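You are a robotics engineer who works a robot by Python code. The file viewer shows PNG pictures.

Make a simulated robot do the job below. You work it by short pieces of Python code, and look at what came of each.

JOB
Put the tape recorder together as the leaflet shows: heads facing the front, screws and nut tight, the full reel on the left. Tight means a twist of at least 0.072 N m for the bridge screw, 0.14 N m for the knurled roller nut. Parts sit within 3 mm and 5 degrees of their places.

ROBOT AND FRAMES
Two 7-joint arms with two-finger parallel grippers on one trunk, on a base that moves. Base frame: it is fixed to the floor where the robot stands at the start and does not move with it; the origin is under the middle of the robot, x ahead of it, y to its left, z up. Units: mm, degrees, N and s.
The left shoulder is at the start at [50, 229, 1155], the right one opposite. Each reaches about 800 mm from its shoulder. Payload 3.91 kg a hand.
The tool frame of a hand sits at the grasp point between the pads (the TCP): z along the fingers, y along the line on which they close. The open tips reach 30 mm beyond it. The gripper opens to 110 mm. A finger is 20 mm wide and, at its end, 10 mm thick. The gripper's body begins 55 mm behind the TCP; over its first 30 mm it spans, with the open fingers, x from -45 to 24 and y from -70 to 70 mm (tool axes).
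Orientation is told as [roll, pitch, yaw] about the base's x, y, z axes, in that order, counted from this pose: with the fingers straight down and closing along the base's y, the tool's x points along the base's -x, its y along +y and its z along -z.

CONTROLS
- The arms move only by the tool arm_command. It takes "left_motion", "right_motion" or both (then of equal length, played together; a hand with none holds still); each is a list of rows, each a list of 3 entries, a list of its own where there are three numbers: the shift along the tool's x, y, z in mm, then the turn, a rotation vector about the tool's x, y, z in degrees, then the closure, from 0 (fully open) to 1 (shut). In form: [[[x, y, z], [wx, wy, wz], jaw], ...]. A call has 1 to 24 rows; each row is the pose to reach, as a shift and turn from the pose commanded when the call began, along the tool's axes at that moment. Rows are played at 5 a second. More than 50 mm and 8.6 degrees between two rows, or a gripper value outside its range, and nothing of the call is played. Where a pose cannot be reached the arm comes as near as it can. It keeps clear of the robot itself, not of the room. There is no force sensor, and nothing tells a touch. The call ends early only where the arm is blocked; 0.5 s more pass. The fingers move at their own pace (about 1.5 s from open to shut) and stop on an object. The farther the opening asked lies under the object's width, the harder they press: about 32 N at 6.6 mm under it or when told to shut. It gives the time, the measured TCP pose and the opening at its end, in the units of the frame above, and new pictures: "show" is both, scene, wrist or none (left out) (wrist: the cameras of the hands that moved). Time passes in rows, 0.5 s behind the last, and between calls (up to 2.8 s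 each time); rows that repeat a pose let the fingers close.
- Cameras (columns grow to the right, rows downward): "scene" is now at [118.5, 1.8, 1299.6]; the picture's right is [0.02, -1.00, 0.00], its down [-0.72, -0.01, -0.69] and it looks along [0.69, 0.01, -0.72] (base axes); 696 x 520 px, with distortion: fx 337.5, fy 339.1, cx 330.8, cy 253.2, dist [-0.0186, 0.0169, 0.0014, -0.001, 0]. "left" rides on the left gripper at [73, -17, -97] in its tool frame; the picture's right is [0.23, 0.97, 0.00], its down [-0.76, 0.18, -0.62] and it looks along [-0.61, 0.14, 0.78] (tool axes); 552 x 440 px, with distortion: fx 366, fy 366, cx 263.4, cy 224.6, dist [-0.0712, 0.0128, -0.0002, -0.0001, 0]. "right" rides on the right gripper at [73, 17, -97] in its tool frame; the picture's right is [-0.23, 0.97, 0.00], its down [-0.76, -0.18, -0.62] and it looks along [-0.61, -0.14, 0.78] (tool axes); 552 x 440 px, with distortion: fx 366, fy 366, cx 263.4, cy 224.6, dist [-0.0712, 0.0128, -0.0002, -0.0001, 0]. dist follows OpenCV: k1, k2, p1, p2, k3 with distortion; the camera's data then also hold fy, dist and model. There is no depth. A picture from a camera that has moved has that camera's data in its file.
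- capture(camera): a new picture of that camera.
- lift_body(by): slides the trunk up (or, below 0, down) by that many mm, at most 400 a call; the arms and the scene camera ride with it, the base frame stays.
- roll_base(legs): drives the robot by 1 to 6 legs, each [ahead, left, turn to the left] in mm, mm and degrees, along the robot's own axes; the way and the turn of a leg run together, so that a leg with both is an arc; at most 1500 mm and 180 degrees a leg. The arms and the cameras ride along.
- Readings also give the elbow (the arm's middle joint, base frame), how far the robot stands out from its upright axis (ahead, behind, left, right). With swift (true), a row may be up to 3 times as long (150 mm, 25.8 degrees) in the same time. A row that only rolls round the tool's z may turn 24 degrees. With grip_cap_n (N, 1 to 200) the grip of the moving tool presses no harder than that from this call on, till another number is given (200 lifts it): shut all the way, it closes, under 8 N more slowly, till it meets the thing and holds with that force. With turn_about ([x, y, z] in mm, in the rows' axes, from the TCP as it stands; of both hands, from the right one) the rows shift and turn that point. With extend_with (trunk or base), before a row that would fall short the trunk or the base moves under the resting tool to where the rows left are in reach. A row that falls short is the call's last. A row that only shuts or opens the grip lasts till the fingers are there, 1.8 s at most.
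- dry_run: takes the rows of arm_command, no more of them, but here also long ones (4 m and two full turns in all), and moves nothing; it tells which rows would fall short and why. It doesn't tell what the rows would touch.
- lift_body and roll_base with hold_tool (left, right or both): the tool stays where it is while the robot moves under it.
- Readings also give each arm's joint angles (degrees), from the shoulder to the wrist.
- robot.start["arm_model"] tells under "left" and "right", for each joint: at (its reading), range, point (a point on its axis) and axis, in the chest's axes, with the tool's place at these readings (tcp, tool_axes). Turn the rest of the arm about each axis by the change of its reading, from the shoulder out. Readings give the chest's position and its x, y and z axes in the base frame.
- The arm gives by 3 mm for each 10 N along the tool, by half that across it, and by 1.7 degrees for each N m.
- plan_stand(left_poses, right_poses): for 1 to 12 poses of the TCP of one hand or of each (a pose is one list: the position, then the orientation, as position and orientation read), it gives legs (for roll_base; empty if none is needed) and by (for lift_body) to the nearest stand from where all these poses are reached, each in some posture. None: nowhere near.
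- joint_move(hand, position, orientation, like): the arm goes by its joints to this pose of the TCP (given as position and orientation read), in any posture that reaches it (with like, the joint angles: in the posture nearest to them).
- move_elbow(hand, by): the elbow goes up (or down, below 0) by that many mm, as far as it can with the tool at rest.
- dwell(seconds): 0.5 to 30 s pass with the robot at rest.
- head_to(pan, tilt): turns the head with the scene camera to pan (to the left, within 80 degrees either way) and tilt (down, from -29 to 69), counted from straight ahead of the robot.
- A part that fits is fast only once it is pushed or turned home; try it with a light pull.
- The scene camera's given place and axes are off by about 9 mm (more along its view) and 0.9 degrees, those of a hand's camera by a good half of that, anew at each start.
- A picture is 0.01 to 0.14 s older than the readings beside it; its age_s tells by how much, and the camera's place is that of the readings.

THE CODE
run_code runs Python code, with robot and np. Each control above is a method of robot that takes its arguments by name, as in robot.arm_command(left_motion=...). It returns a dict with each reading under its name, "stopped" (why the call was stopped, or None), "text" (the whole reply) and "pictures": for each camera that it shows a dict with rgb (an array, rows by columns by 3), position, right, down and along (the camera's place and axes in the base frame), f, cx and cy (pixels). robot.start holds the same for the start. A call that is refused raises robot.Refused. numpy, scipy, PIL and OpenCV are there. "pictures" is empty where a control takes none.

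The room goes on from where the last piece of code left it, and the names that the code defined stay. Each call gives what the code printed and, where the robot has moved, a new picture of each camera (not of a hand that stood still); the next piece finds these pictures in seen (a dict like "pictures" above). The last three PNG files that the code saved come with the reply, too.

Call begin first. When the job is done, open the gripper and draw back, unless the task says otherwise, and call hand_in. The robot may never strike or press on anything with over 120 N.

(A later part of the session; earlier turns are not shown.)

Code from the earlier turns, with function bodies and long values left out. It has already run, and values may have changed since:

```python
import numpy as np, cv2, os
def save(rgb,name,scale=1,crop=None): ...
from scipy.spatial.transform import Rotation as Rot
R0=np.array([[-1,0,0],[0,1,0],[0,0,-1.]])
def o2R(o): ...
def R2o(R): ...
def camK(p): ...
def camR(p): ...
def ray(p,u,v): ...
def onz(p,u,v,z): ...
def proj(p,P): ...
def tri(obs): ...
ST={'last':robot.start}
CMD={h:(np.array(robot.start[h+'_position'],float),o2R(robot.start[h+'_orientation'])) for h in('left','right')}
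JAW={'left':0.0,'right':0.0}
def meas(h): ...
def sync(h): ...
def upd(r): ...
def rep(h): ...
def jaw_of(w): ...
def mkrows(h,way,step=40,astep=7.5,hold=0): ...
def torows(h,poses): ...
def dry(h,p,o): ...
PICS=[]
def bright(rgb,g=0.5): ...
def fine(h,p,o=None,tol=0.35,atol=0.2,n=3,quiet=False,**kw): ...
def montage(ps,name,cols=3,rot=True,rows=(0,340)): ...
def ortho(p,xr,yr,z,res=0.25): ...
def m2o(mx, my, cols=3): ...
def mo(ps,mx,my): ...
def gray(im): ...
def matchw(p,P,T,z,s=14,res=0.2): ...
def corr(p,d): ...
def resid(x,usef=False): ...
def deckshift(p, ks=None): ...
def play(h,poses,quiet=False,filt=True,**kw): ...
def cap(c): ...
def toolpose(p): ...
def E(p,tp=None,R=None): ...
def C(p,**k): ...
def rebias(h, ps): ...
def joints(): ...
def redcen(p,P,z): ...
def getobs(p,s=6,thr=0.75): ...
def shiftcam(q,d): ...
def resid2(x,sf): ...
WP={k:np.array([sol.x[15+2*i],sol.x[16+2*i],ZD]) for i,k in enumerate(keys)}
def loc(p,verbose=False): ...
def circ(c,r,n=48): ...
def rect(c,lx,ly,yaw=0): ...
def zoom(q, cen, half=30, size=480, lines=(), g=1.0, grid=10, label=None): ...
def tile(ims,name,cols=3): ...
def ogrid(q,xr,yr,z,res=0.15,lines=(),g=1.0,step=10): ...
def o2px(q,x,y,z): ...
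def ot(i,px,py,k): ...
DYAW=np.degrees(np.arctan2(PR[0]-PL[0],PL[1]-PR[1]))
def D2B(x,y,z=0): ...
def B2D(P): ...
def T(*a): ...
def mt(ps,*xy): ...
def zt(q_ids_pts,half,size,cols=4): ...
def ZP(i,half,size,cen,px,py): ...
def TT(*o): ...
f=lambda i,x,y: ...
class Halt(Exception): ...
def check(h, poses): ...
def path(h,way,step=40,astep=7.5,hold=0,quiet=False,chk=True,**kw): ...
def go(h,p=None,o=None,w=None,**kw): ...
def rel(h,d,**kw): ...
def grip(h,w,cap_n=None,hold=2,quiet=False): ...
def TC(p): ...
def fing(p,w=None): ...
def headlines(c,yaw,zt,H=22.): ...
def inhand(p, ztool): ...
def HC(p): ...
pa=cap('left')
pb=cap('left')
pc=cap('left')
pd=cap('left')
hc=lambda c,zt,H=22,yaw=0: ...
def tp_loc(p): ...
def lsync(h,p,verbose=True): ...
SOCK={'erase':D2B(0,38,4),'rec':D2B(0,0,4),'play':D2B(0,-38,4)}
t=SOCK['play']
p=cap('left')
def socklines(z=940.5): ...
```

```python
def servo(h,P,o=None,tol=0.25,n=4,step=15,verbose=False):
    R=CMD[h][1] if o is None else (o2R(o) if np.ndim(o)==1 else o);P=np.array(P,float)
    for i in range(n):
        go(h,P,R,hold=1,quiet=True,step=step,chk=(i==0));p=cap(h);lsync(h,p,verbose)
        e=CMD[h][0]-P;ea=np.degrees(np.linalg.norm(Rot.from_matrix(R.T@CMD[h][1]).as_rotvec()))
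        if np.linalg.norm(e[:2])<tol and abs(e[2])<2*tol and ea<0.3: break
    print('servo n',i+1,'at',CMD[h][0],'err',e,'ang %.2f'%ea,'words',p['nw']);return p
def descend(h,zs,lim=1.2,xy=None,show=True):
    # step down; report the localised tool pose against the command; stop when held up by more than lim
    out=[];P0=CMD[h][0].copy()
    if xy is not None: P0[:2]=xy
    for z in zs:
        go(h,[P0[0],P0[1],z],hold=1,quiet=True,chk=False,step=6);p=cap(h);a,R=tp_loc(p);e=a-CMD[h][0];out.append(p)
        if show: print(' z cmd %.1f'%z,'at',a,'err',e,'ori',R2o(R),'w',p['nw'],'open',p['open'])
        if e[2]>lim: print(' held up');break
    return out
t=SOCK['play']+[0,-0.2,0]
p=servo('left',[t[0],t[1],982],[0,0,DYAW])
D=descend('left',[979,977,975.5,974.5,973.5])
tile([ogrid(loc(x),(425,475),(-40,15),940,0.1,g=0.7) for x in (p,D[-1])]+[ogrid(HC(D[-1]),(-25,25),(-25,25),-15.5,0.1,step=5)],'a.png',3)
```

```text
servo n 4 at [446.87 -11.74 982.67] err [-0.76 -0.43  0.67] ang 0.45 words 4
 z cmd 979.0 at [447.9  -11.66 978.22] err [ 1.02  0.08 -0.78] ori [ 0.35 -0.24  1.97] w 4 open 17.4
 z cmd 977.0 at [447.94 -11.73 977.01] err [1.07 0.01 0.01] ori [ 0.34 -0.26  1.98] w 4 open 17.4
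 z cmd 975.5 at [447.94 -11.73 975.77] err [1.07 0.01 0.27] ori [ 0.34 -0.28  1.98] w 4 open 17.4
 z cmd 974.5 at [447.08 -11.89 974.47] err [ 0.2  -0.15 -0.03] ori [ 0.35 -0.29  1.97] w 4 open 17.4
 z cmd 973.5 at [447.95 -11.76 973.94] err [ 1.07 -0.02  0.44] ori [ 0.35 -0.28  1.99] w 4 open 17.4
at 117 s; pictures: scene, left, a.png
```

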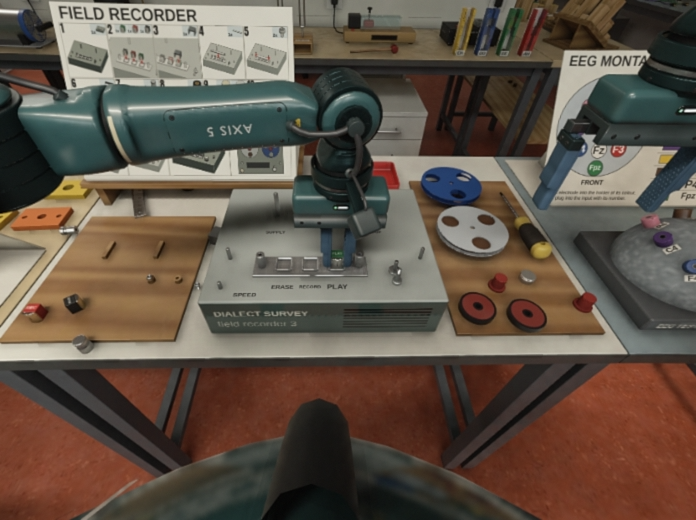

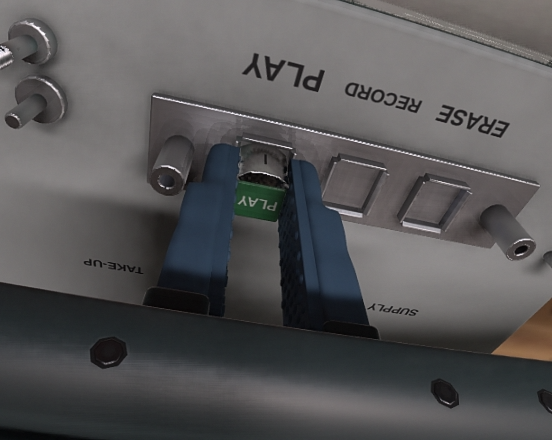

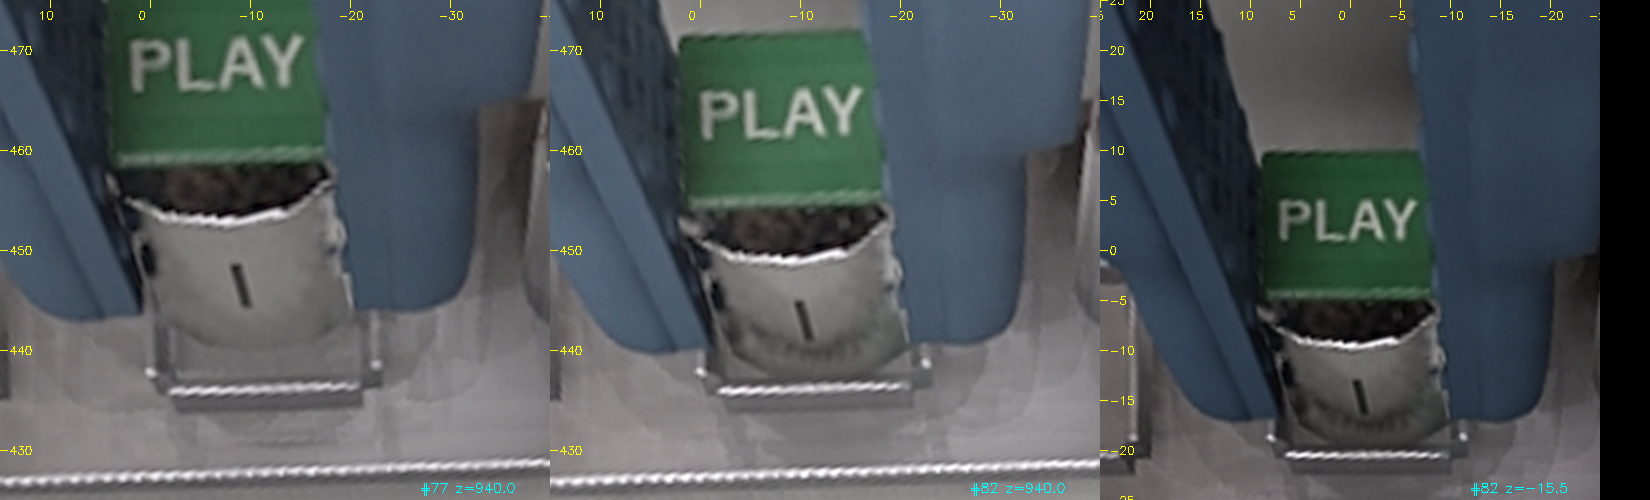

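```python
for x in PICS[73:]:
    q=loc(x);o=getobs(x)
    print(x['id'],R2o(x['tR']),R2o(toolpose(x)[1]),toolpose(x)[0],tp_loc(x)[0],[(k,np.round(proj(q,WP[k])-uv,1).tolist()) for k,uv in o])
print(ST['last']['text'])
```

```text
73 [ 0.5 -0.3  2. ] [ 0.48 -0.29  2.03] [448.71 -11.6  992.36] [448.73 -12.12 992.75] [('SUPPLY', [-0.1, -0.2]), ('TAKEUP', [-0.1, 0.1]), ('ERASE', [-0.0, 0.0]), ('RECORD', [0.1, -0.0]), ('PLAY', [0.1, 0.0])]
74 [-0.1 -0.3  1.9] [-0.1  -0.29  1.96] [446.48 -11.09 982.47] [446.87 -11.25 983.04] [('TAKEUP', [-0.0, 0.1]), ('ERASE', [-0.0, -0.0]), ('RECORD', [0.0, -0.0]), ('PLAY', [0.0, 0.0])]
75 [-0.1  0.2  2.1] [-0.13  0.26  2.05] [446.7  -10.77 982.06] [447.22 -11.25 981.83] [('TAKEUP', [-0.1, -0.0]), ('ERASE', [-0.1, 0.0]), ('RECORD', [0.0, -0.0]), ('PLAY', [0.1, -0.0])]
76 [-0.1  0.2  2.1] [-0.14  0.23  2.05] [448.63 -10.87 983.08] [448.25 -11.2  982.62] [('TAKEUP', [-0.1, -0.0]), ('ERASE', [-0.1, 0.0]), ('RECORD', [0.0, -0.0]), ('PLAY', [0.1, -0.0])]
77 [ 0.3 -0.3  1.8] [ 0.34 -0.3   1.88] [446.85 -11.61 983.04] [446.87 -11.74 982.67] [('TAKEUP', [0.0, 0.1]), ('ERASE', [-0.1, -0.0]), ('RECORD', [0.0, -0.0]), ('PLAY', [0.0, 0.0])]
78 [ 0.4 -0.2  2. ] [ 0.39 -0.23  1.99] [448.01 -10.66 977.65] [447.9  -11.66 978.22] [('TAKEUP', [-0.1, 0.0]), ('ERASE', [-0.0, 0.0]), ('RECORD', [0.0, -0.0]), ('PLAY', [0.0, -0.0])]
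79 [ 0.4 -0.3  2. ] [ 0.38 -0.24  2.01] [447.87 -11.   977.16] [447.94 -11.73 977.01] [('TAKEUP', [-0.1, 0.0]), ('ERASE', [-0.1, -0.0]), ('RECORD', [0.0, -0.0]), ('PLAY', [0.1, -0.0])]
80 [ 0.4 -0.3  2. ] [ 0.39 -0.26  2.  ] [447.44 -10.6  976.27] [447.94 -11.73 975.77] [('TAKEUP', [-0.0, 0.0]), ('ERASE', [-0.1, -0.0]), ('RECORD', [0.0, -0.0]), ('PLAY', [0.0, 0.0])]
81 [ 0.4 -0.3  2. ] [ 0.37 -0.29  2.06] [447.76 -11.17 974.29] [447.08 -11.89 974.47] [('TAKEUP', [-0.1, -0.0]), ('ERASE', [-0.1, 0.0]), ('RECORD', [0.0, -0.0]), ('PLAY', [0.1, -0.0])]
82 [ 0.4 -0.2  2.1] [ 0.38 -0.27  2.01] [448.09 -11.55 973.83] [447.95 -11.76 973.94] [('TAKEUP', [-0.1, 0.0]), ('ERASE', [-0.1, -0.0]), ('RECORD', [0.0, -0.0]), ('PLAY', [0.1, 0.0])]
clock: 116.6
left_position: [448.3, -11.6, 973.0]
left_orientation: [0.4, -0.2, 2.1]
left_opening: 17.4
left_joint angles: [91.1, 12.1, -90.5, 88.5, -89.2, 90.1, -101.6]
left_elbow: [357.4, 270.2, 1164.9]
right_position: [429.8, -300.4, 1097.0]
right_orientation: [-0.1, 0.0, 0.1]
right_opening: 110.1
right_joint angles: [101.3, 60.5, -80.4, 103.9, -79.7, 107.6, -134.7]
right_elbow: [216.7, -488.4, 1194.9]
left joints allow a turn about the tool's z of: [70.0, -270.0]
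trunk travel left (down, up): [-378.0, 125.0]
robot x, y, heading: [0.3, 1.3, 0.1]
stands out: [493.0, 295.0, 328.0, 555.0]
chest position: [0.6, 0.1, 1158.5]
chest axes: [[1.0, 0.0, 0.0002], [0.0, 1.0, 0.0], [-0.0002, 0.0, 1.0]]
head pan, tilt: [1.2, 46.1]
at 117 s; pictures: none, as the robot has not moved
```

```python
D=descend('left',[972.5,971.5,970.5],lim=2.2)
tile([ogrid(HC(x),(-25,25),(-25,25),-15.5,0.1,step=5) for x in D],'a.png',3)
```

```text
z cmd 972.5 at [447.94 -11.78 973.95] err [ 1.06 -0.04  1.45] ori [ 0.35 -0.31  1.98] w 4 open 17.4
 z cmd 971.5 at [447.93 -11.79 973.92] err [ 1.05 -0.05  2.42] ori [ 0.33 -0.32  1.98] w 4 open 17.4
 held up
at 118 s; pictures: scene, a.png
```

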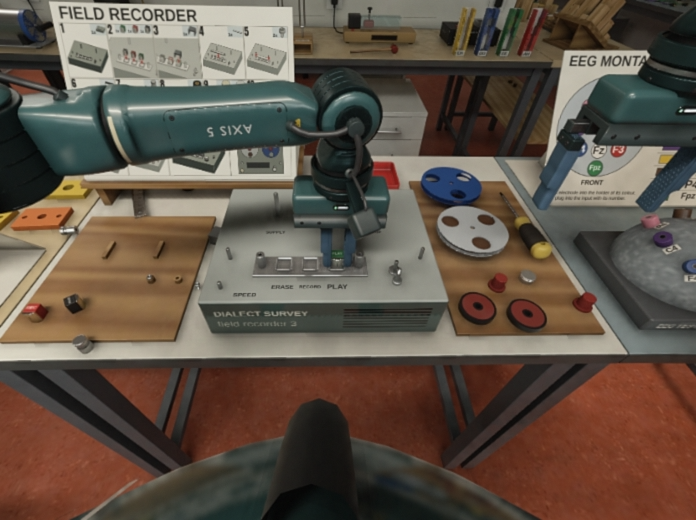

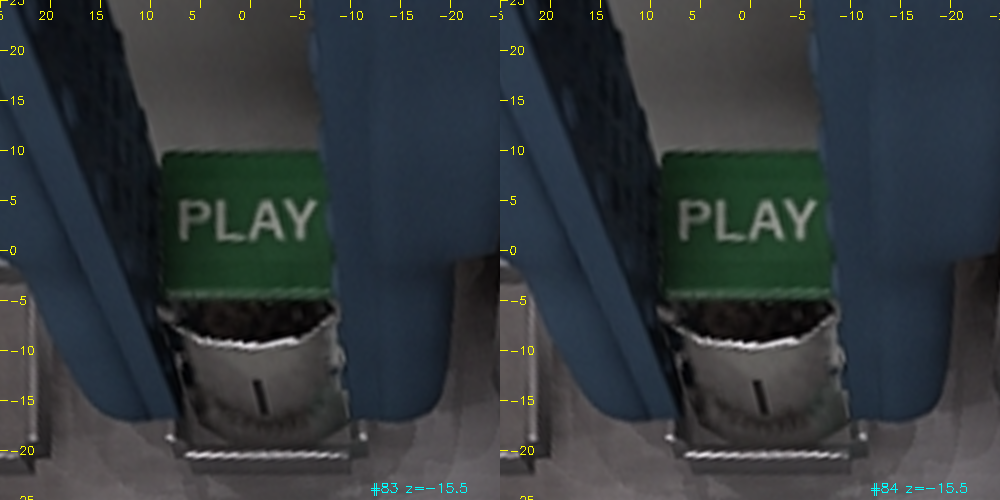

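```python
def lsync(h,p,verbose=True,rot=False):
    a,R=tp_loc(p);e=a-CMD[h][0];er=Rot.from_matrix(R@CMD[h][1].T).as_rotvec(degrees=True)
    if verbose: print('loc tool',a,R2o(R),'words',p['nw'],'err',e,er)
    CMD[h]=(a,R if (rot or np.linalg.norm(er)>0.7) else CMD[h][1])
def servo(h,P,o=None,tol=0.3,n=4,step=15,verbose=False,gain=0.8):
    R=CMD[h][1] if o is None else (o2R(o) if np.ndim(o)==1 else o);P=np.array(P,float)
    for i in range(n):
        go(h,P,R,hold=1,quiet=True,step=step,chk=(i==0));p=cap(h);a,Ra=tp_loc(p);e=a-P
        er=Rot.from_matrix(Ra@R.T).as_rotvec(degrees=True)
        ok=np.linalg.norm(e[:2])<tol and abs(e[2])<2*tol and np.linalg.norm(er)<0.6
        if verbose: print('  ',e,er)
        if ok or i==n-1: break
        CMD[h]=(P+e*(1 if i==0 else gain),Rot.from_rotvec(er*(0.6 if np.linalg.norm(er)>0.45 else 0),degrees=True).as_matrix()@R)
    print('servo n',i+1,'at',a,'err',e,'rot',er,'words',p['nw']);return p
rel('left',[0,0,2],quiet=True)
grip('left',24,hold=1)
rel('left',[0,0,45],step=15,hold=1,quiet=True)
p=cap('left');lsync('left',p)
im1=ogrid(loc(p),(425,475),(-40,15),959,0.1,lines=headlines(SOCK['play'],DYAW,959))
path('left',[([420,300,1020],None,36),([400.2,440.8,960],[0,0,1],None),([400.2,440.8,925],None,None)],hold=1)
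pa=cap('left');rebias('left',[pa])
tile([im1,ogrid(C(pa),(375,425),(415,465),879.7,0.1)],'a.png');joints()
```

```text
left pos [447.9 -10.3 972.7] ori [ 0.3 -0.3  2. ] open 24.5 err [ 1.03  1.44 -0.8 ] t 118.8 stopped None
loc tool [ 447.14  -12.35 1018.55] [ 0.28 -0.31  1.99] words 4 err [ 0.27 -0.61  0.05] [-0.03 -0.    0.09]
left pos [401.4 441.8 924.7] ori [-0.1  0.2  0.8] open 36.3 err [ 1.2  1.  -0.3] t 123.3 stopped None
rebias [ 1.71  0.9  -0.1 ] [-0.13  0.13 -0.2 ]
left [79.8, 80.9, -86.7, 102.1, -92.8, 83.9, -157.9] elbow [116.7, 532.6, 1148.4]
right [101.3, 60.5, -80.4, 103.9, -79.7, 107.6, -134.7] elbow [216.7, -488.4, 1194.9]
chest [0.8, 0.1, 1158.4]
at 123 s; pictures: scene, left, a.png
```

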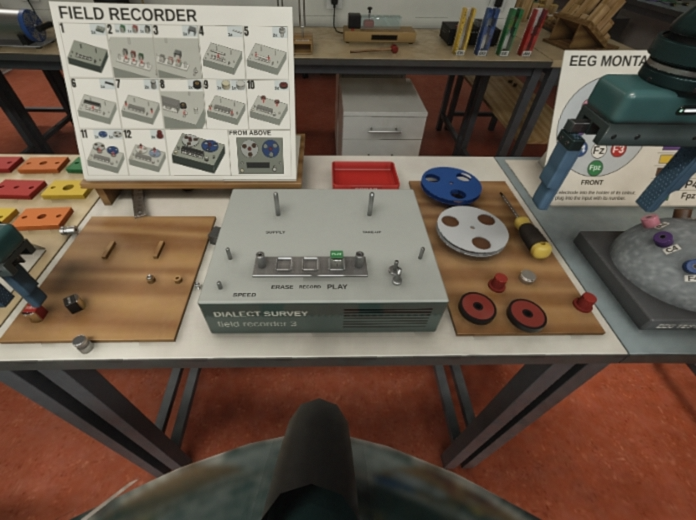

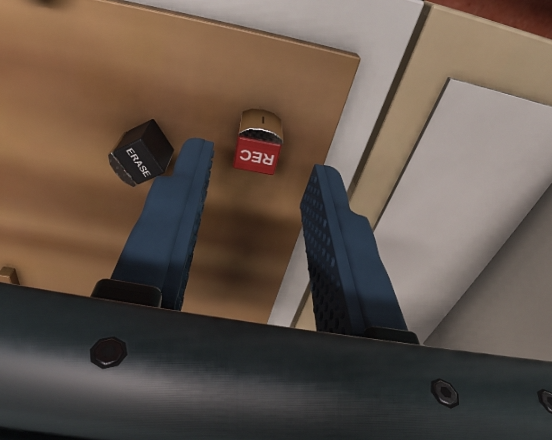

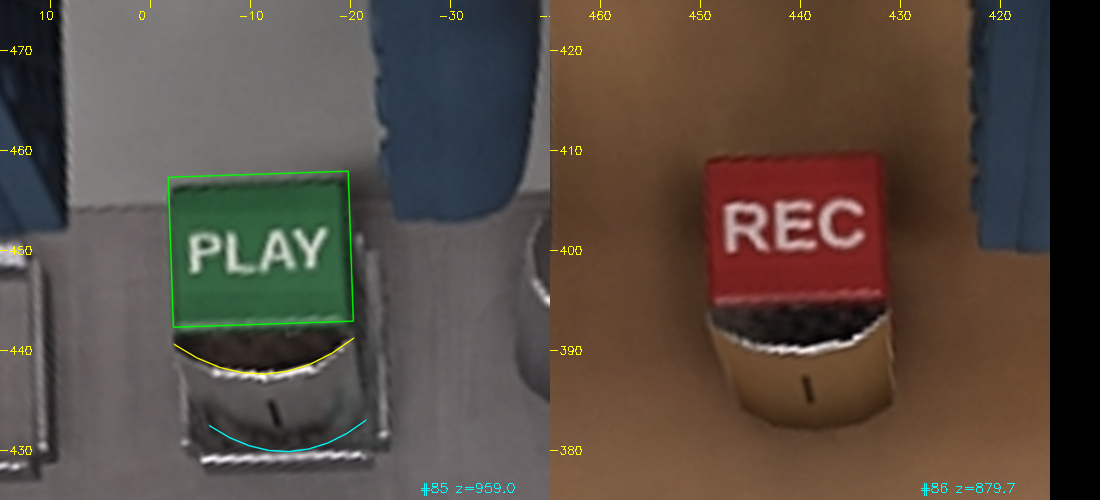

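```python
go('left',[399.8,440.4,895.2],[0,0,1.5],hold=1,step=15);pb=cap('left')
grip('left',0,20)
rel('left',[0,0,50],hold=1)
pd=cap('left')
t=SOCK['rec']
path('left',[([420,330,1030],None,None),([t[0],t[1],1030],[0,0,DYAW],None),([t[0],t[1],1008],None,None)],hold=1)
p=cap('left');lsync('left',p)
tile([ogrid(HC(pb),(-25,25),(-25,25),-15.2,0.1,step=5),ogrid(HC(pd),(-25,25),(-25,25),-15.2,0.1,step=5,lines=headlines([0,0],0,-15.2))],'a.png')
```

```text
left pos [399.6 439.6 894.2] ori [0.  0.1 1.4] open 36.3 err [-0.2 -0.8 -1. ] t 124.1 stopped None
left pos [399.5 439.5 894.3] ori [0.  0.1 1.5] open 17.3 err [-0.3 -0.9 -0.9] t 125.7 stopped None
left pos [399.6 440.8 944.4] ori [0.  0.1 1.5] open 17.3 err [-0.2  0.4 -0.8] t 126.8 stopped None
left pos [ 446.2   26.4 1007.2] ori [0.  0.1 2. ] open 17.3 err [-0.14 -0.46 -0.8 ] t 129.8 stopped None
loc tool [ 446.41   26.34 1007.56] [0.07 0.05 1.9 ] words 5 err [ 0.07 -0.52 -0.44] [ 0.06  0.06 -0.05]
at 130 s; pictures: scene, left, a.png
```

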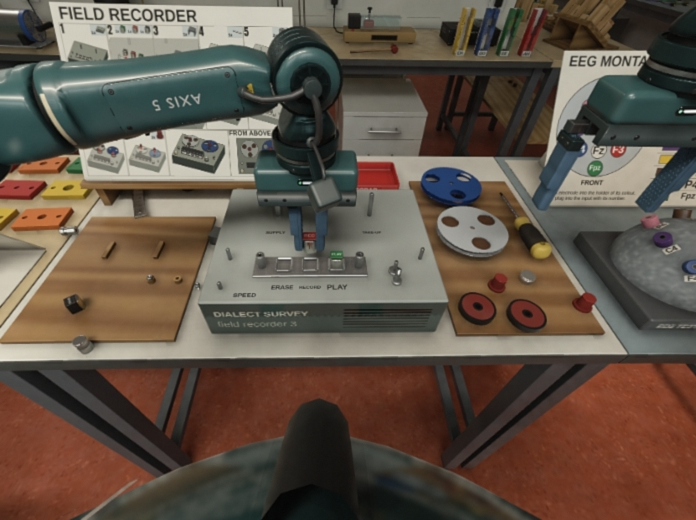

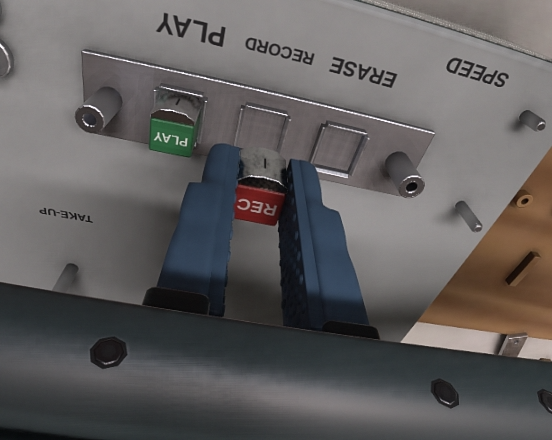

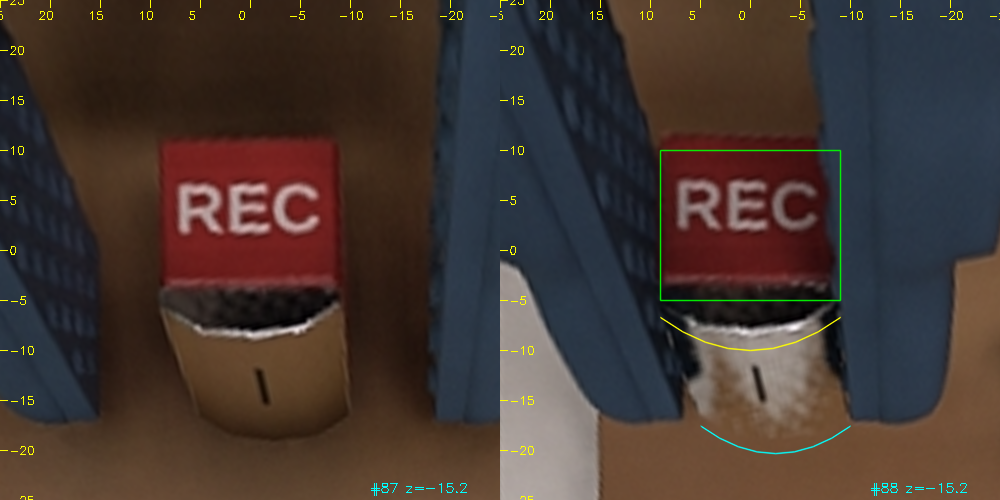

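```python
t=SOCK['rec']-[1.3,0.1,0]
p=servo('left',[t[0],t[1],982],[0,0,DYAW])
D=descend('left',[979,977,975.5,974,972.5,971.5,970.5],lim=1.6)
tile([ogrid(loc(x),(425,475),(0,55),940,0.1,g=0.7) for x in (p,D[-1])]+[ogrid(HC(D[-1]),(-25,25),(-25,25),-15.2,0.1,step=5)],'a.png',3)
```

```text
servo n 4 at [444.8   26.19 981.08] err [-0.23 -0.57 -0.92] rot [ 0.08  0.12 -0.04] words 5
 z cmd 979.0 at [444.88  26.22 977.57] err [-0.16 -0.55 -1.43] ori [0.07 0.14 1.92] w 5 open 17.3
 z cmd 977.0 at [444.92  26.19 976.45] err [-0.12 -0.58 -0.55] ori [0.06 0.1  1.91] w 5 open 17.3
 z cmd 975.5 at [444.95  27.04 974.12] err [-0.08  0.28 -1.38] ori [0.09 0.14 1.93] w 4 open 17.3
 z cmd 974.0 at [444.95  26.85 973.17] err [-0.08  0.09 -0.83] ori [0.06 0.15 1.91] w 4 open 17.3
 z cmd 972.5 at [444.95  26.82 972.88] err [-0.09  0.06  0.38] ori [0.04 0.12 1.92] w 4 open 17.3
 z cmd 971.5 at [444.9   26.86 972.88] err [-0.14  0.09  1.38] ori [-0.04  0.05  1.92] w 4 open 17.3
 z cmd 970.5 at [444.91  26.85 972.9 ] err [-0.12  0.08  2.4 ] ori [-0.03  0.06  1.92] w 4 open 17.3
 held up
at 136 s; pictures: scene, left, a.png
```

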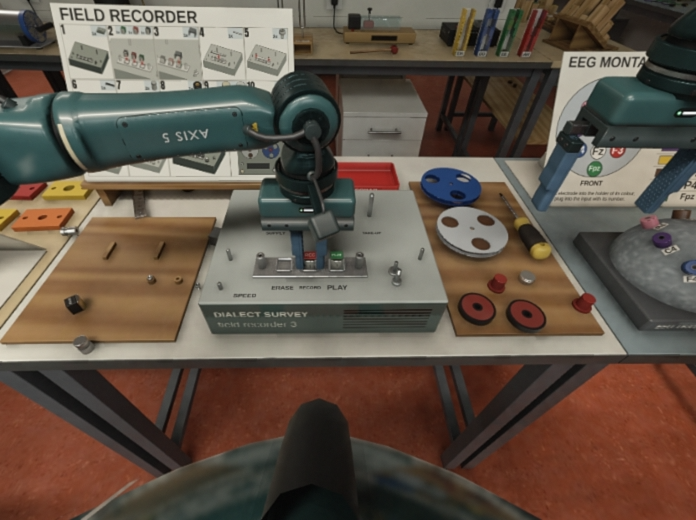

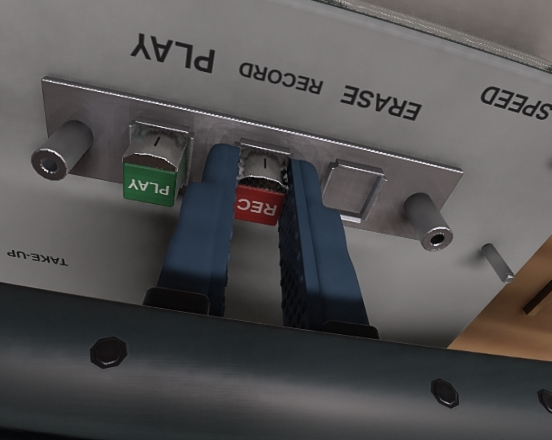

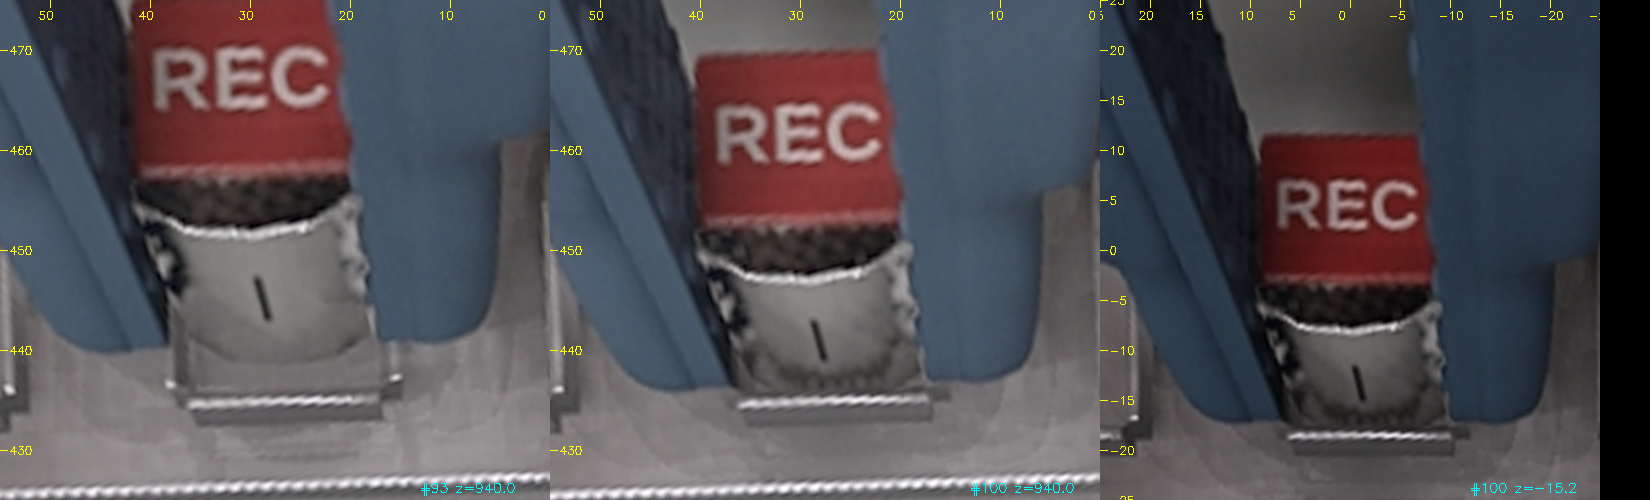

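```python
rel('left',[0,0,2.5],quiet=True)
grip('left',24,hold=1)
rel('left',[0,0,45],step=15,hold=1,quiet=True)
p=cap('left');lsync('left',p)
im1=ogrid(loc(p),(425,475),(-30,45),959,0.1,lines=headlines(SOCK['play'],DYAW,959)+headlines(SOCK['rec'],DYAW,959))
path('left',[([420,330,1020],None,36),([418.3,391,980],None,None),(None,[0,0,127.7],None),([418.3,391,925],None,None)],hold=1)
pa=cap('left');rebias('left',[pa])
tile([im1,ogrid(C(pa),(395,445),(365,415),879.7,0.1,g=0.7,lines=headlines([418.3,391],127.7,879.7))],'a.png');joints()
```

```text
left pos [444.2  27.  972.1] ori [0.  0.1 2. ] open 24.4 err [-0.84  0.24 -0.9 ] t 137.0 stopped None
loc tool [ 446.05   28.3  1017.69] [0.01 0.1  1.89] words 5 err [ 1.01  1.54 -0.31] [ 0.01  0.1  -0.06]
left pos [415.2 390.1 923.3] ori [ -0.1  -0.1 127.9] open 36.4 err [-3.1 -0.9 -1.7] t 142.3 stopped None
rebias [-2.77 -0.97 -1.75] [ 0.14 -0.03  0.23]
left [79.8, 74.8, -87.3, 105.2, -94.6, 83.8, -21.5] elbow [151.2, 524.2, 1149.4]
right [100.6, 60.7, -80.4, 104.3, -80.1, 107.0, -134.6] elbow [214.5, -488.3, 1195.0]
chest [0.3, 0.1, 1164.4]
at 142 s; pictures: scene, left, a.png
```

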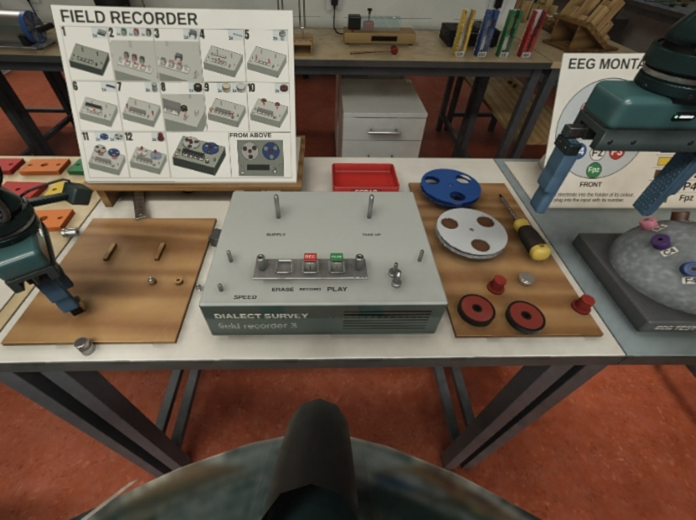

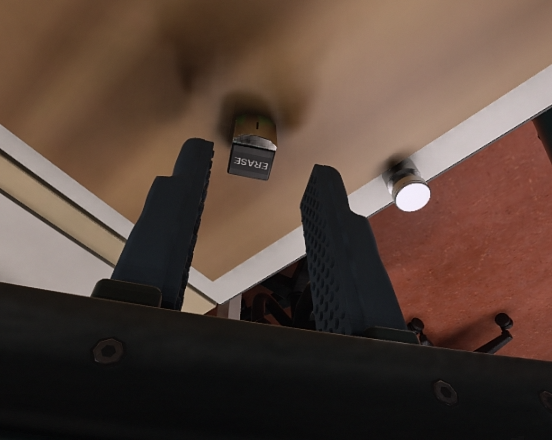

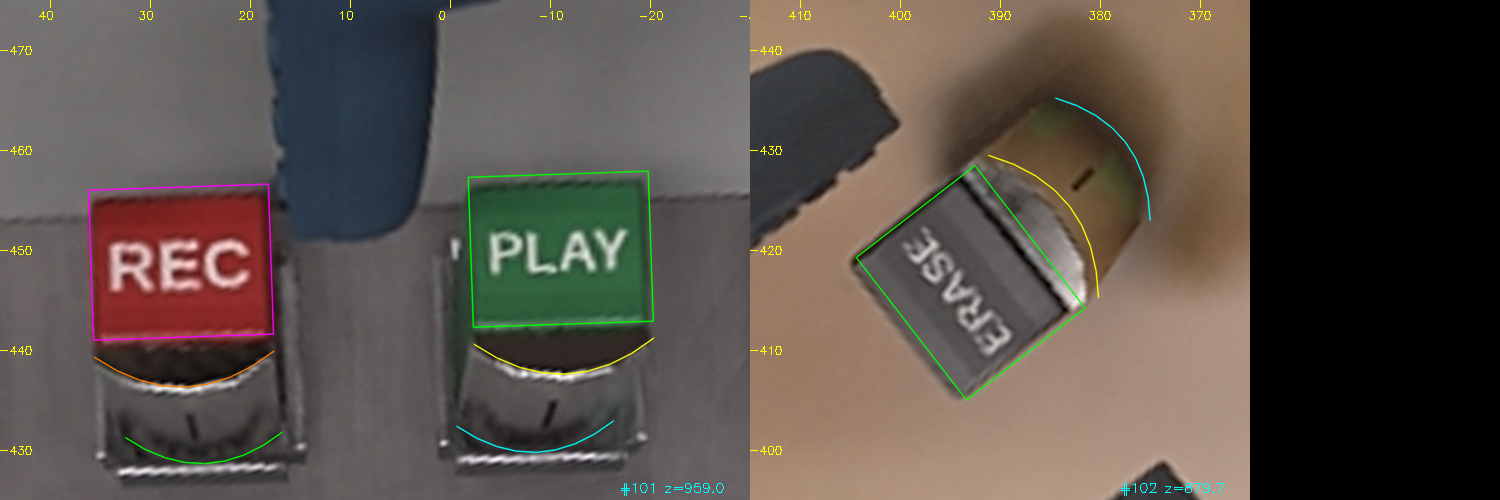

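```python
go('left',[417.9,391.5,896],[0,0,128.0],hold=1,step=15);pb=cap('left')
grip('left',0,20)
rel('left',[0,0,60],hold=1)
t=SOCK['erase']
path('left',[(None,[0,0,DYAW],None),([420,330,1030],None,None),([t[0],t[1],1030],[0,0,DYAW],None),([t[0],t[1],1008],None,None)],hold=1)
p=cap('left');lsync('left',p);print(toolpose(pb)[0])
tile([ogrid(HC(pb),(-25,25),(-25,25),-16,0.1,step=5,g=0.6),ogrid(HC(p),(-25,25),(-25,25),-16,0.1,step=5,g=0.6,lines=headlines([0,0],0,-16))],'a.png')
```

```text
left pos [418.6 391.5 896.3] ori [  0.2   0.1 128. ] open 36.4 err [0.7 0.  0.3] t 143.2 stopped None
left pos [418.7 391.5 896. ] ori [  0.2   0.  128. ] open 17.7 err [0.8 0.  0. ] t 144.8 stopped None
left pos [419.  391.4 956. ] ori [  0.2   0.  128. ] open 17.7 err [ 1.1 -0.1  0. ] t 145.7 stopped None
left pos [ 443.4   64.2 1009.3] ori [-0.3  0.   1.9] open 17.7 err [-1.64 -0.64  1.3 ] t 149.8 stopped None
loc tool [ 443.46   64.19 1010.  ] [-0.32  0.01  1.86] words 3 err [-1.58 -0.65  2.  ] [-0.32 -0.   -0.1 ]
[418.38 391.21 896.8 ]
at 150 s; pictures: scene, left, a.png
```

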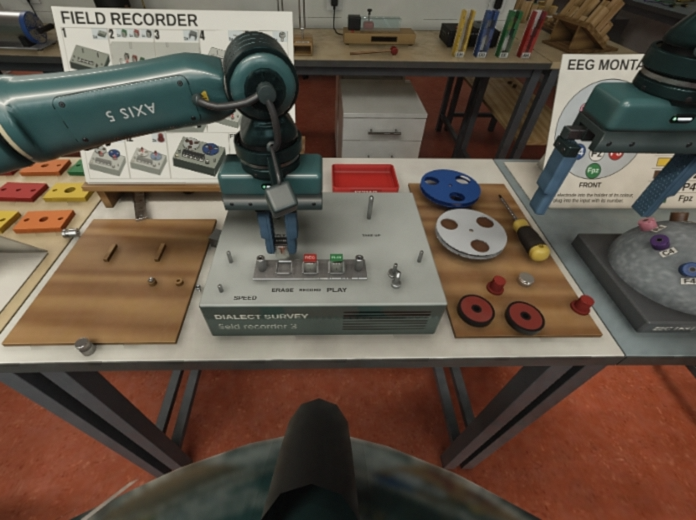

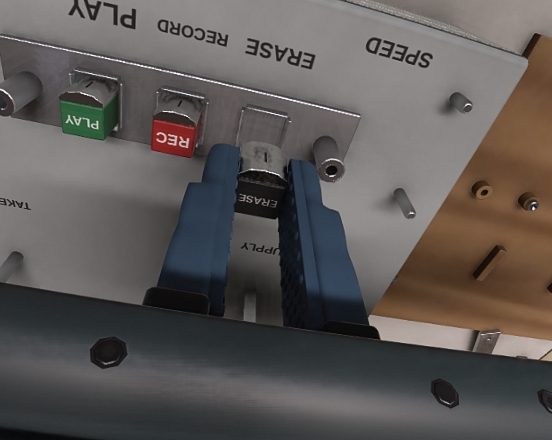

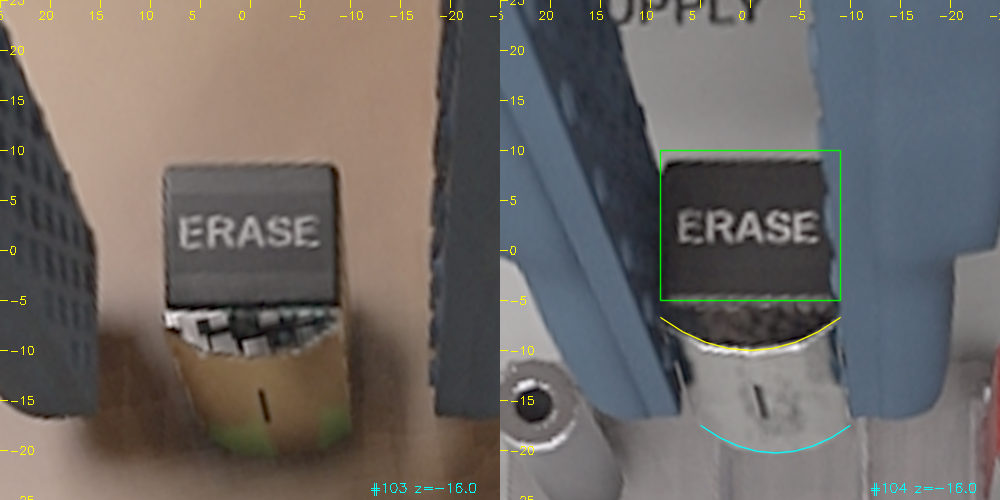

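```python
t=SOCK['erase']-[-0.1,0.1,0]
p=servo('left',[t[0],t[1],984],[0,0,DYAW])
D=descend('left',[981,979,977,975.5,974,973,972],lim=1.6)
tile([ogrid(loc(x),(425,475),(40,95),940,0.1,g=0.7) for x in (p,D[-1])]+[ogrid(HC(D[-1]),(-25,25),(-25,25),-16,0.1,step=5)],'a.png',3)
```

```text
servo n 4 at [445.35  64.49 984.68] err [ 0.21 -0.25  0.68] rot [-0.28  0.07 -0.1 ] words 3
 z cmd 981.0 at [446.48  64.64 981.37] err [ 1.34 -0.1   0.37] ori [-0.15  0.05  1.92] w 3 open 17.7
 z cmd 979.0 at [445.37  64.46 980.28] err [ 0.23 -0.28  1.28] ori [-0.2  -0.03  1.84] w 3 open 17.7
 z cmd 977.0 at [445.47  64.5  977.98] err [ 0.33 -0.25  0.98] ori [-0.19  0.02  1.87] w 3 open 17.7
 z cmd 975.5 at [445.45  64.48 976.34] err [ 0.32 -0.26  0.84] ori [-0.23 -0.    1.87] w 3 open 17.7
 z cmd 974.0 at [445.44  64.53 975.42] err [ 0.3  -0.21  1.42] ori [-0.22  0.01  1.89] w 3 open 17.7
 z cmd 973.0 at [445.43  64.52 975.37] err [ 0.29 -0.22  2.37] ori [-0.21 -0.01  1.89] w 3 open 17.7
 held up
at 155 s; pictures: scene, left, a.png
```

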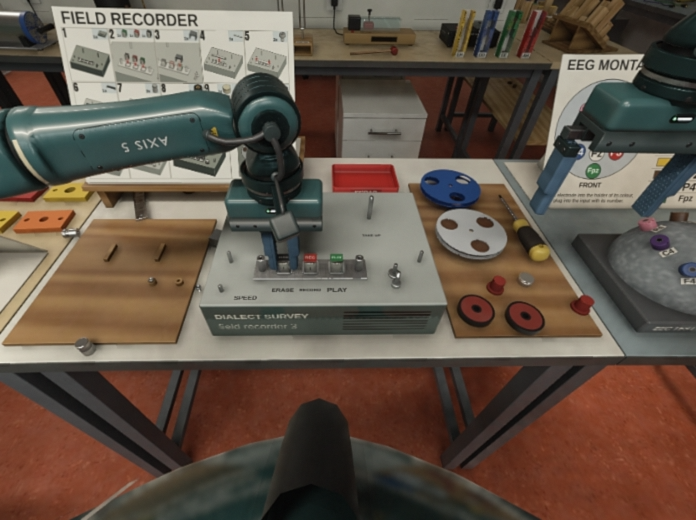

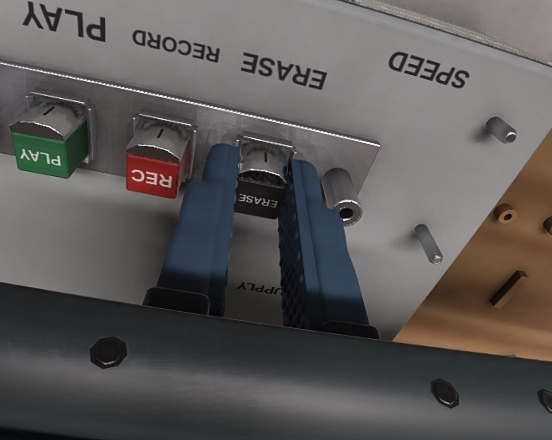

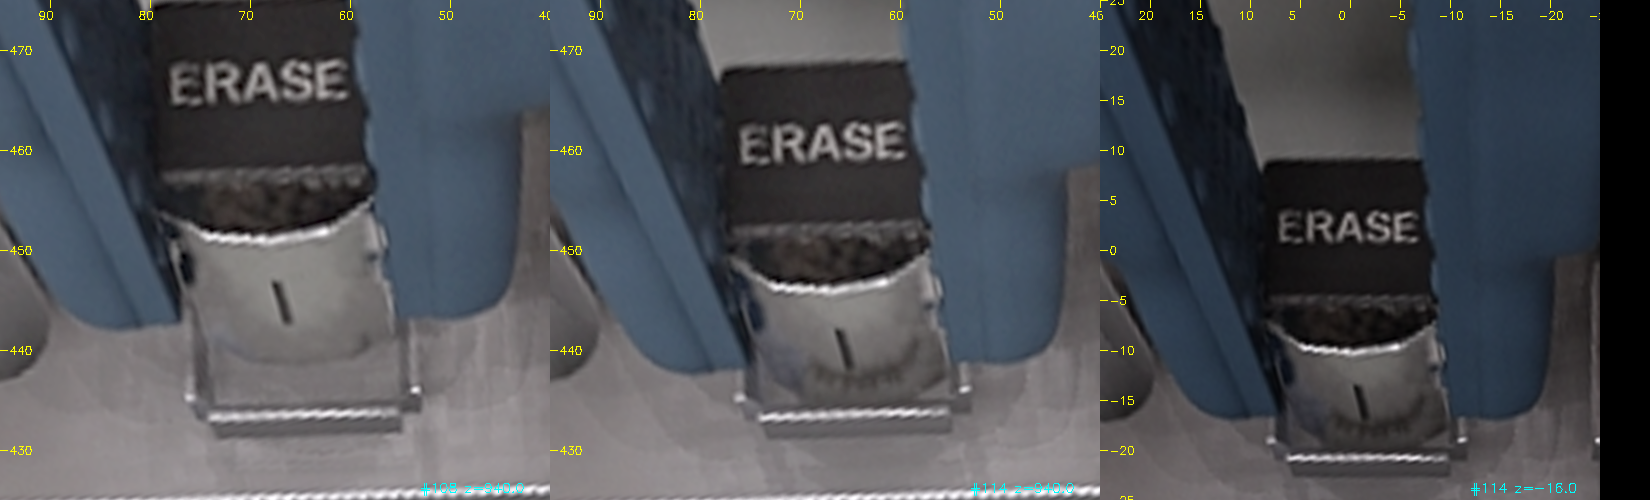

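```python
rel('left',[0,0,2],quiet=True)
grip('left',24,hold=1)
rel('left',[0,0,45],step=15,hold=1,quiet=True)
p=cap('left');lsync('left',p)
im1=ogrid(loc(p),(425,475),(-25,80),959,0.1,lines=headlines(SOCK['erase'],DYAW,959)[:2]+headlines(SOCK['rec'],DYAW,959)[:2],g=0.7)
path('left',[([480,260,1030],None,44),(None,[0,0,125],None),(None,[0,0,253.3],None),([585,225,1000],None,None),([584.9,212.9,960],None,None)],hold=1)
pa=cap('left')
go('left',[584.9,212.9,920],hold=1,step=20);pb=cap('left');rebias('left',[pa,pb])
shl=lambda c,yaw,zt,H=22,lx=22,ly=26.3:[rect([c[0],c[1],zt],lx,ly,yaw),rect([c[0],c[1],zt-H],lx,ly,yaw)]
tile([im1],'b.png')
tile([zoom(C(x),[584.9,212.9,861],50,600,lines=shl([584.9,212.9],253.3,872),g=0.6) for x in(pa,pb)],'a.png');joints()
```

```text
left pos [443.8  64.  975.3] ori [-0.2  0.   1.9] open 24.5 err [-1.34 -0.74  0.3 ] t 156.6 stopped None
loc tool [ 445.24   64.72 1020.36] [-0.23  0.06  1.88] words 4 err [ 0.1  -0.03  0.36] [-0.23  0.05 -0.07]
Traceback (most recent call last):
  File "code40", line 7, in <module>
    path('left',[([480,260,1030],None,44),(None,[0,0,125],None),(None,[0,0,253.3],None),([585,225,1000],None,None),([584.9,212.9,960],None,None)],hold=1)
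    ~~~~^^^^^^^^^^^^^^^^^^^^^^^^^^^^^^^^^^^^^^^^^^^^^^^^^^^^^^^^^^^^^^^^^^^^^^^^^^^^^^^^^^^^^^^^^^^^^^^^^^^^^^^^^^^^^^^^^^^^^^^^^^^^^^^^^^^^^^^^^^^^^^^^^
  File "code26", line 13, in path
    if not ok: raise Halt('dry run: '+t)
               ^^^^^^^^^^^^^^^^^^^^^^^^^
Halt: dry run: left hand would fall short: row 13, 14, 15, 16, 17, 18, 19, 20 (row 13: joint 7 at its end (1 is at the shoulder); short by 1.0 mm and 124.0 degrees; another posture of the arm reaches the last pose; with extend_with the robot looks for a place from which the rows are in reach)
at 158 s; pictures: scene, left
```

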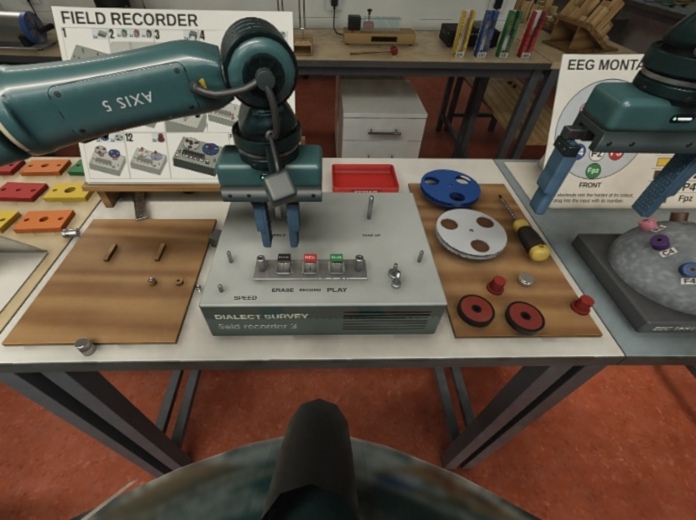

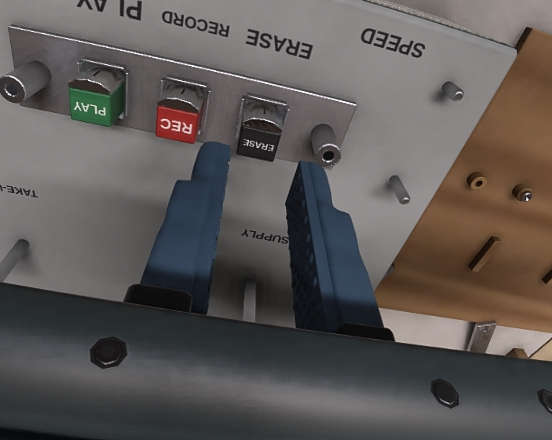

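```python
def torows(h,poses):
    p0,Rs=CMD[h];rows=[];prev=np.zeros(3)
    for p,R,j in poses:
        v=Rot.from_matrix(Rs.T@R).as_rotvec(degrees=True);n=np.linalg.norm(v)
        if n>1e-6:
            v=min([v*(n+360*k)/n for k in(-2,-1,0,1)],key=lambda c:np.linalg.norm(c-prev))
        prev=v;rows.append([list(map(float,Rs.T@(p-p0))),list(map(float,v)),float(j)])
    return rows
def play(h,poses,quiet=False,**kw):
    r=None;i=0
    while i<len(poses):
        ch=poses[i:i+22];rows=torows(h,ch)
        n=next((k for k,x in enumerate(rows) if np.linalg.norm(x[1])>170 and np.hypot(*x[1][:2])>3),len(rows));ch=ch[:max(n,1)];i+=len(ch)
        r=upd(robot.arm_command(**{h+'_motion':rows[:len(ch)]},**kw))
        CMD[h]=(ch[-1][0],ch[-1][1]);JAW[h]=ch[-1][2]
        mp,mR=meas(h)
        ea=np.degrees(np.linalg.norm(Rot.from_matrix(mR.T@CMD[h][1]).as_rotvec()))
        extra=[l for l in r['text'].split('\n') if l.strip() and 'joints allow a turn' not in l and not l.startswith(('clock','left_','right_','trunk travel','robot x','stands out','chest ','head pan'))]
        if extra: print('MSG',extra)
        if r['stopped'] or np.linalg.norm(mp-CMD[h][0])>15 or ea>6 or any('out of reach' in e for e in extra):
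            print('STOPPED/SHORT',r['stopped'],mp-CMD[h][0],ea); r['stopped']=r['stopped'] or 'short'; sync(h); break
    if not quiet: rep(h)
    return r
go('left',[480,260,1030],w=44,quiet=True)
go('left',o=[0,0,125],quiet=True);go('left',o=[0,0,253.3],quiet=True)
path('left',[([585,225,1000],None,None),([584.9,212.9,960],None,None)],hold=1)
pa=cap('left')
go('left',[584.9,212.9,920],hold=1,step=20);pb=cap('left');rebias('left',[pa,pb])
shl=lambda c,yaw,zt,H=22,lx=22,ly=26.3:[rect([c[0],c[1],zt],lx,ly,yaw),rect([c[0],c[1],zt-H],lx,ly,yaw)]
tile([im1],'b.png')
tile([zoom(C(x),[584.9,212.9,861],50,600,lines=shl([584.9,212.9],253.3,872),g=0.6) for x in(pa,pb)],'a.png');joints()
```

```text
left pos [585.3 211.2 958.4] ori [   0.    -0.1 -106.9] open 44.4 err [ 0.4 -1.7 -1.6] t 164.2 stopped None
left pos [584.4 211.6 920.8] ori [   0.    -0.2 -106.9] open 44.4 err [-0.5 -1.3  0.8] t 165.0 stopped None
rebias [ 0.21 -0.93  0.11] [-0.16  0.06 -0.23]
left [84.0, 29.9, -89.7, 64.5, -93.3, 85.3, 107.8] elbow [326.7, 364.6, 1132.0]
right [100.2, 60.7, -80.0, 104.4, -80.3, 107.1, -134.6] elbow [215.9, -491.8, 1197.4]
chest [-1.0, -0.0, 1163.2]
at 165 s; pictures: scene, left, b.png, a.png
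```

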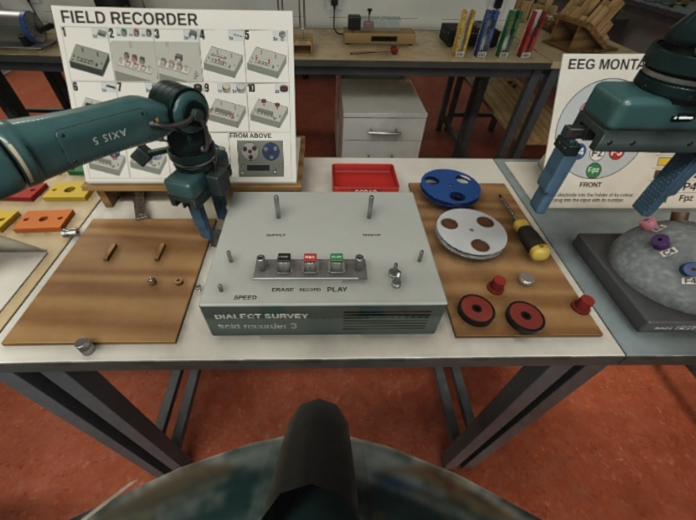

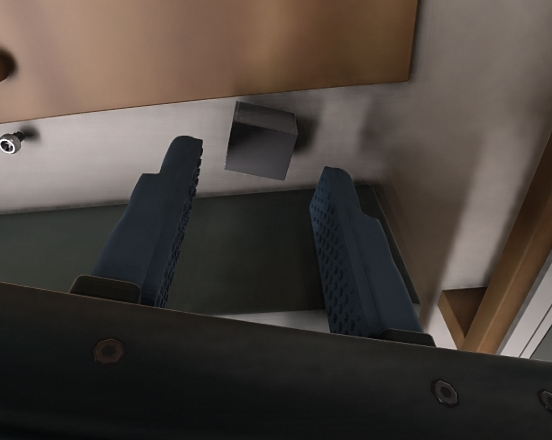

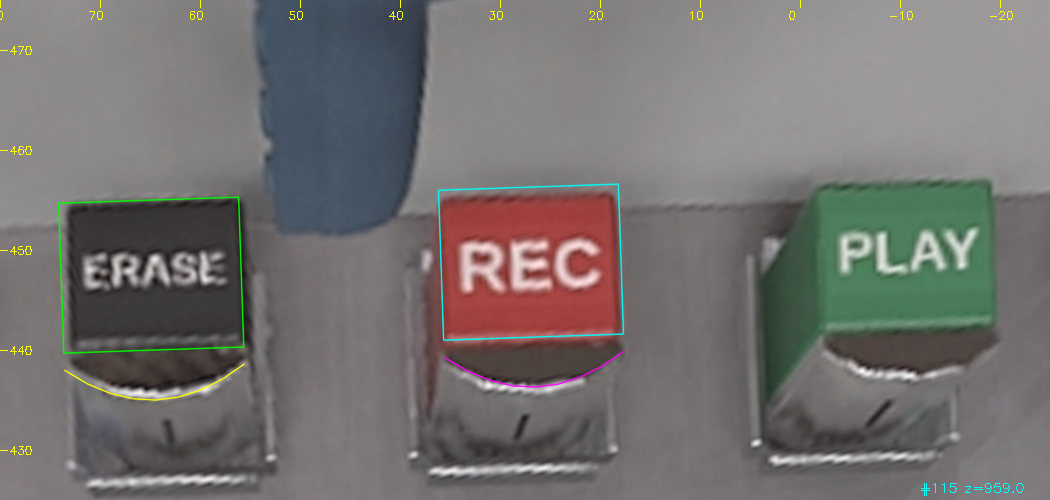

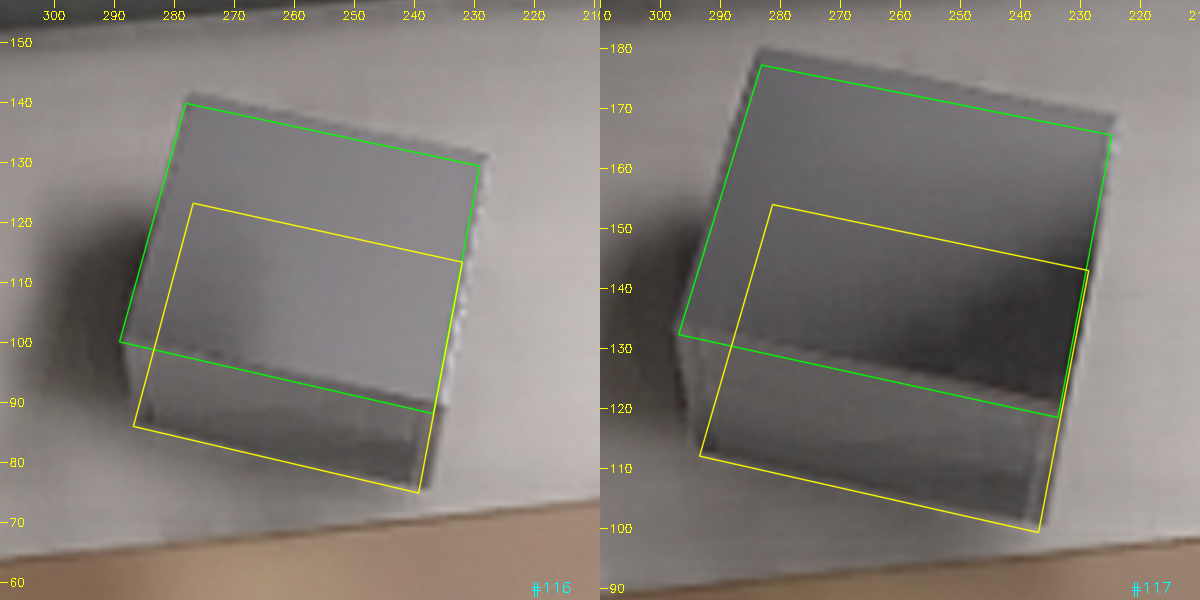

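```python
go('left',[584.6,212.2,889],[0,0,253.3],hold=1,step=15);pb=cap('left')
grip('left',0,15)
rel('left',[0,0,40],hold=1,step=20)
path('left',[([570,225,1030],None,None),([480,100,1060],None,None),(None,[0,0,180+DYAW],None)],hold=1)
pd=cap('left');print(toolpose(pb)[0])
tile([ogrid(HC(pb),(-30,20),(-25,25),-16.7,0.1,step=5,g=0.6),ogrid(HC(pd),(-30,20),(-25,25),-16.7,0.1,step=5,g=0.6)],'a.png')
dry('right',[400,-10,1000],[0,-50,50])
```

```text
left pos [584.6 212.2 889.3] ori [  -0.1   -0.4 -106.8] open 44.4 err [0.  0.  0.3] t 166.0 stopped None
left pos [584.5 212.1 888.9] ori [  -0.1   -0.4 -106.8] open 26.5 err [-0.1 -0.1 -0.1] t 167.8 stopped None
left pos [584.9 211.5 928.3] ori [   0.1   -0.3 -106.9] open 26.5 err [ 0.3 -0.7 -0.7] t 168.6 stopped None
left pos [ 481.   101.3 1058.5] ori [   0.1    0.  -178. ] open 26.5 err [ 1.   1.3 -1.5] t 171.3 stopped None
[584.37 212.4  889.75]
every row is in reach
at 171 s; pictures: scene, left, a.png
```

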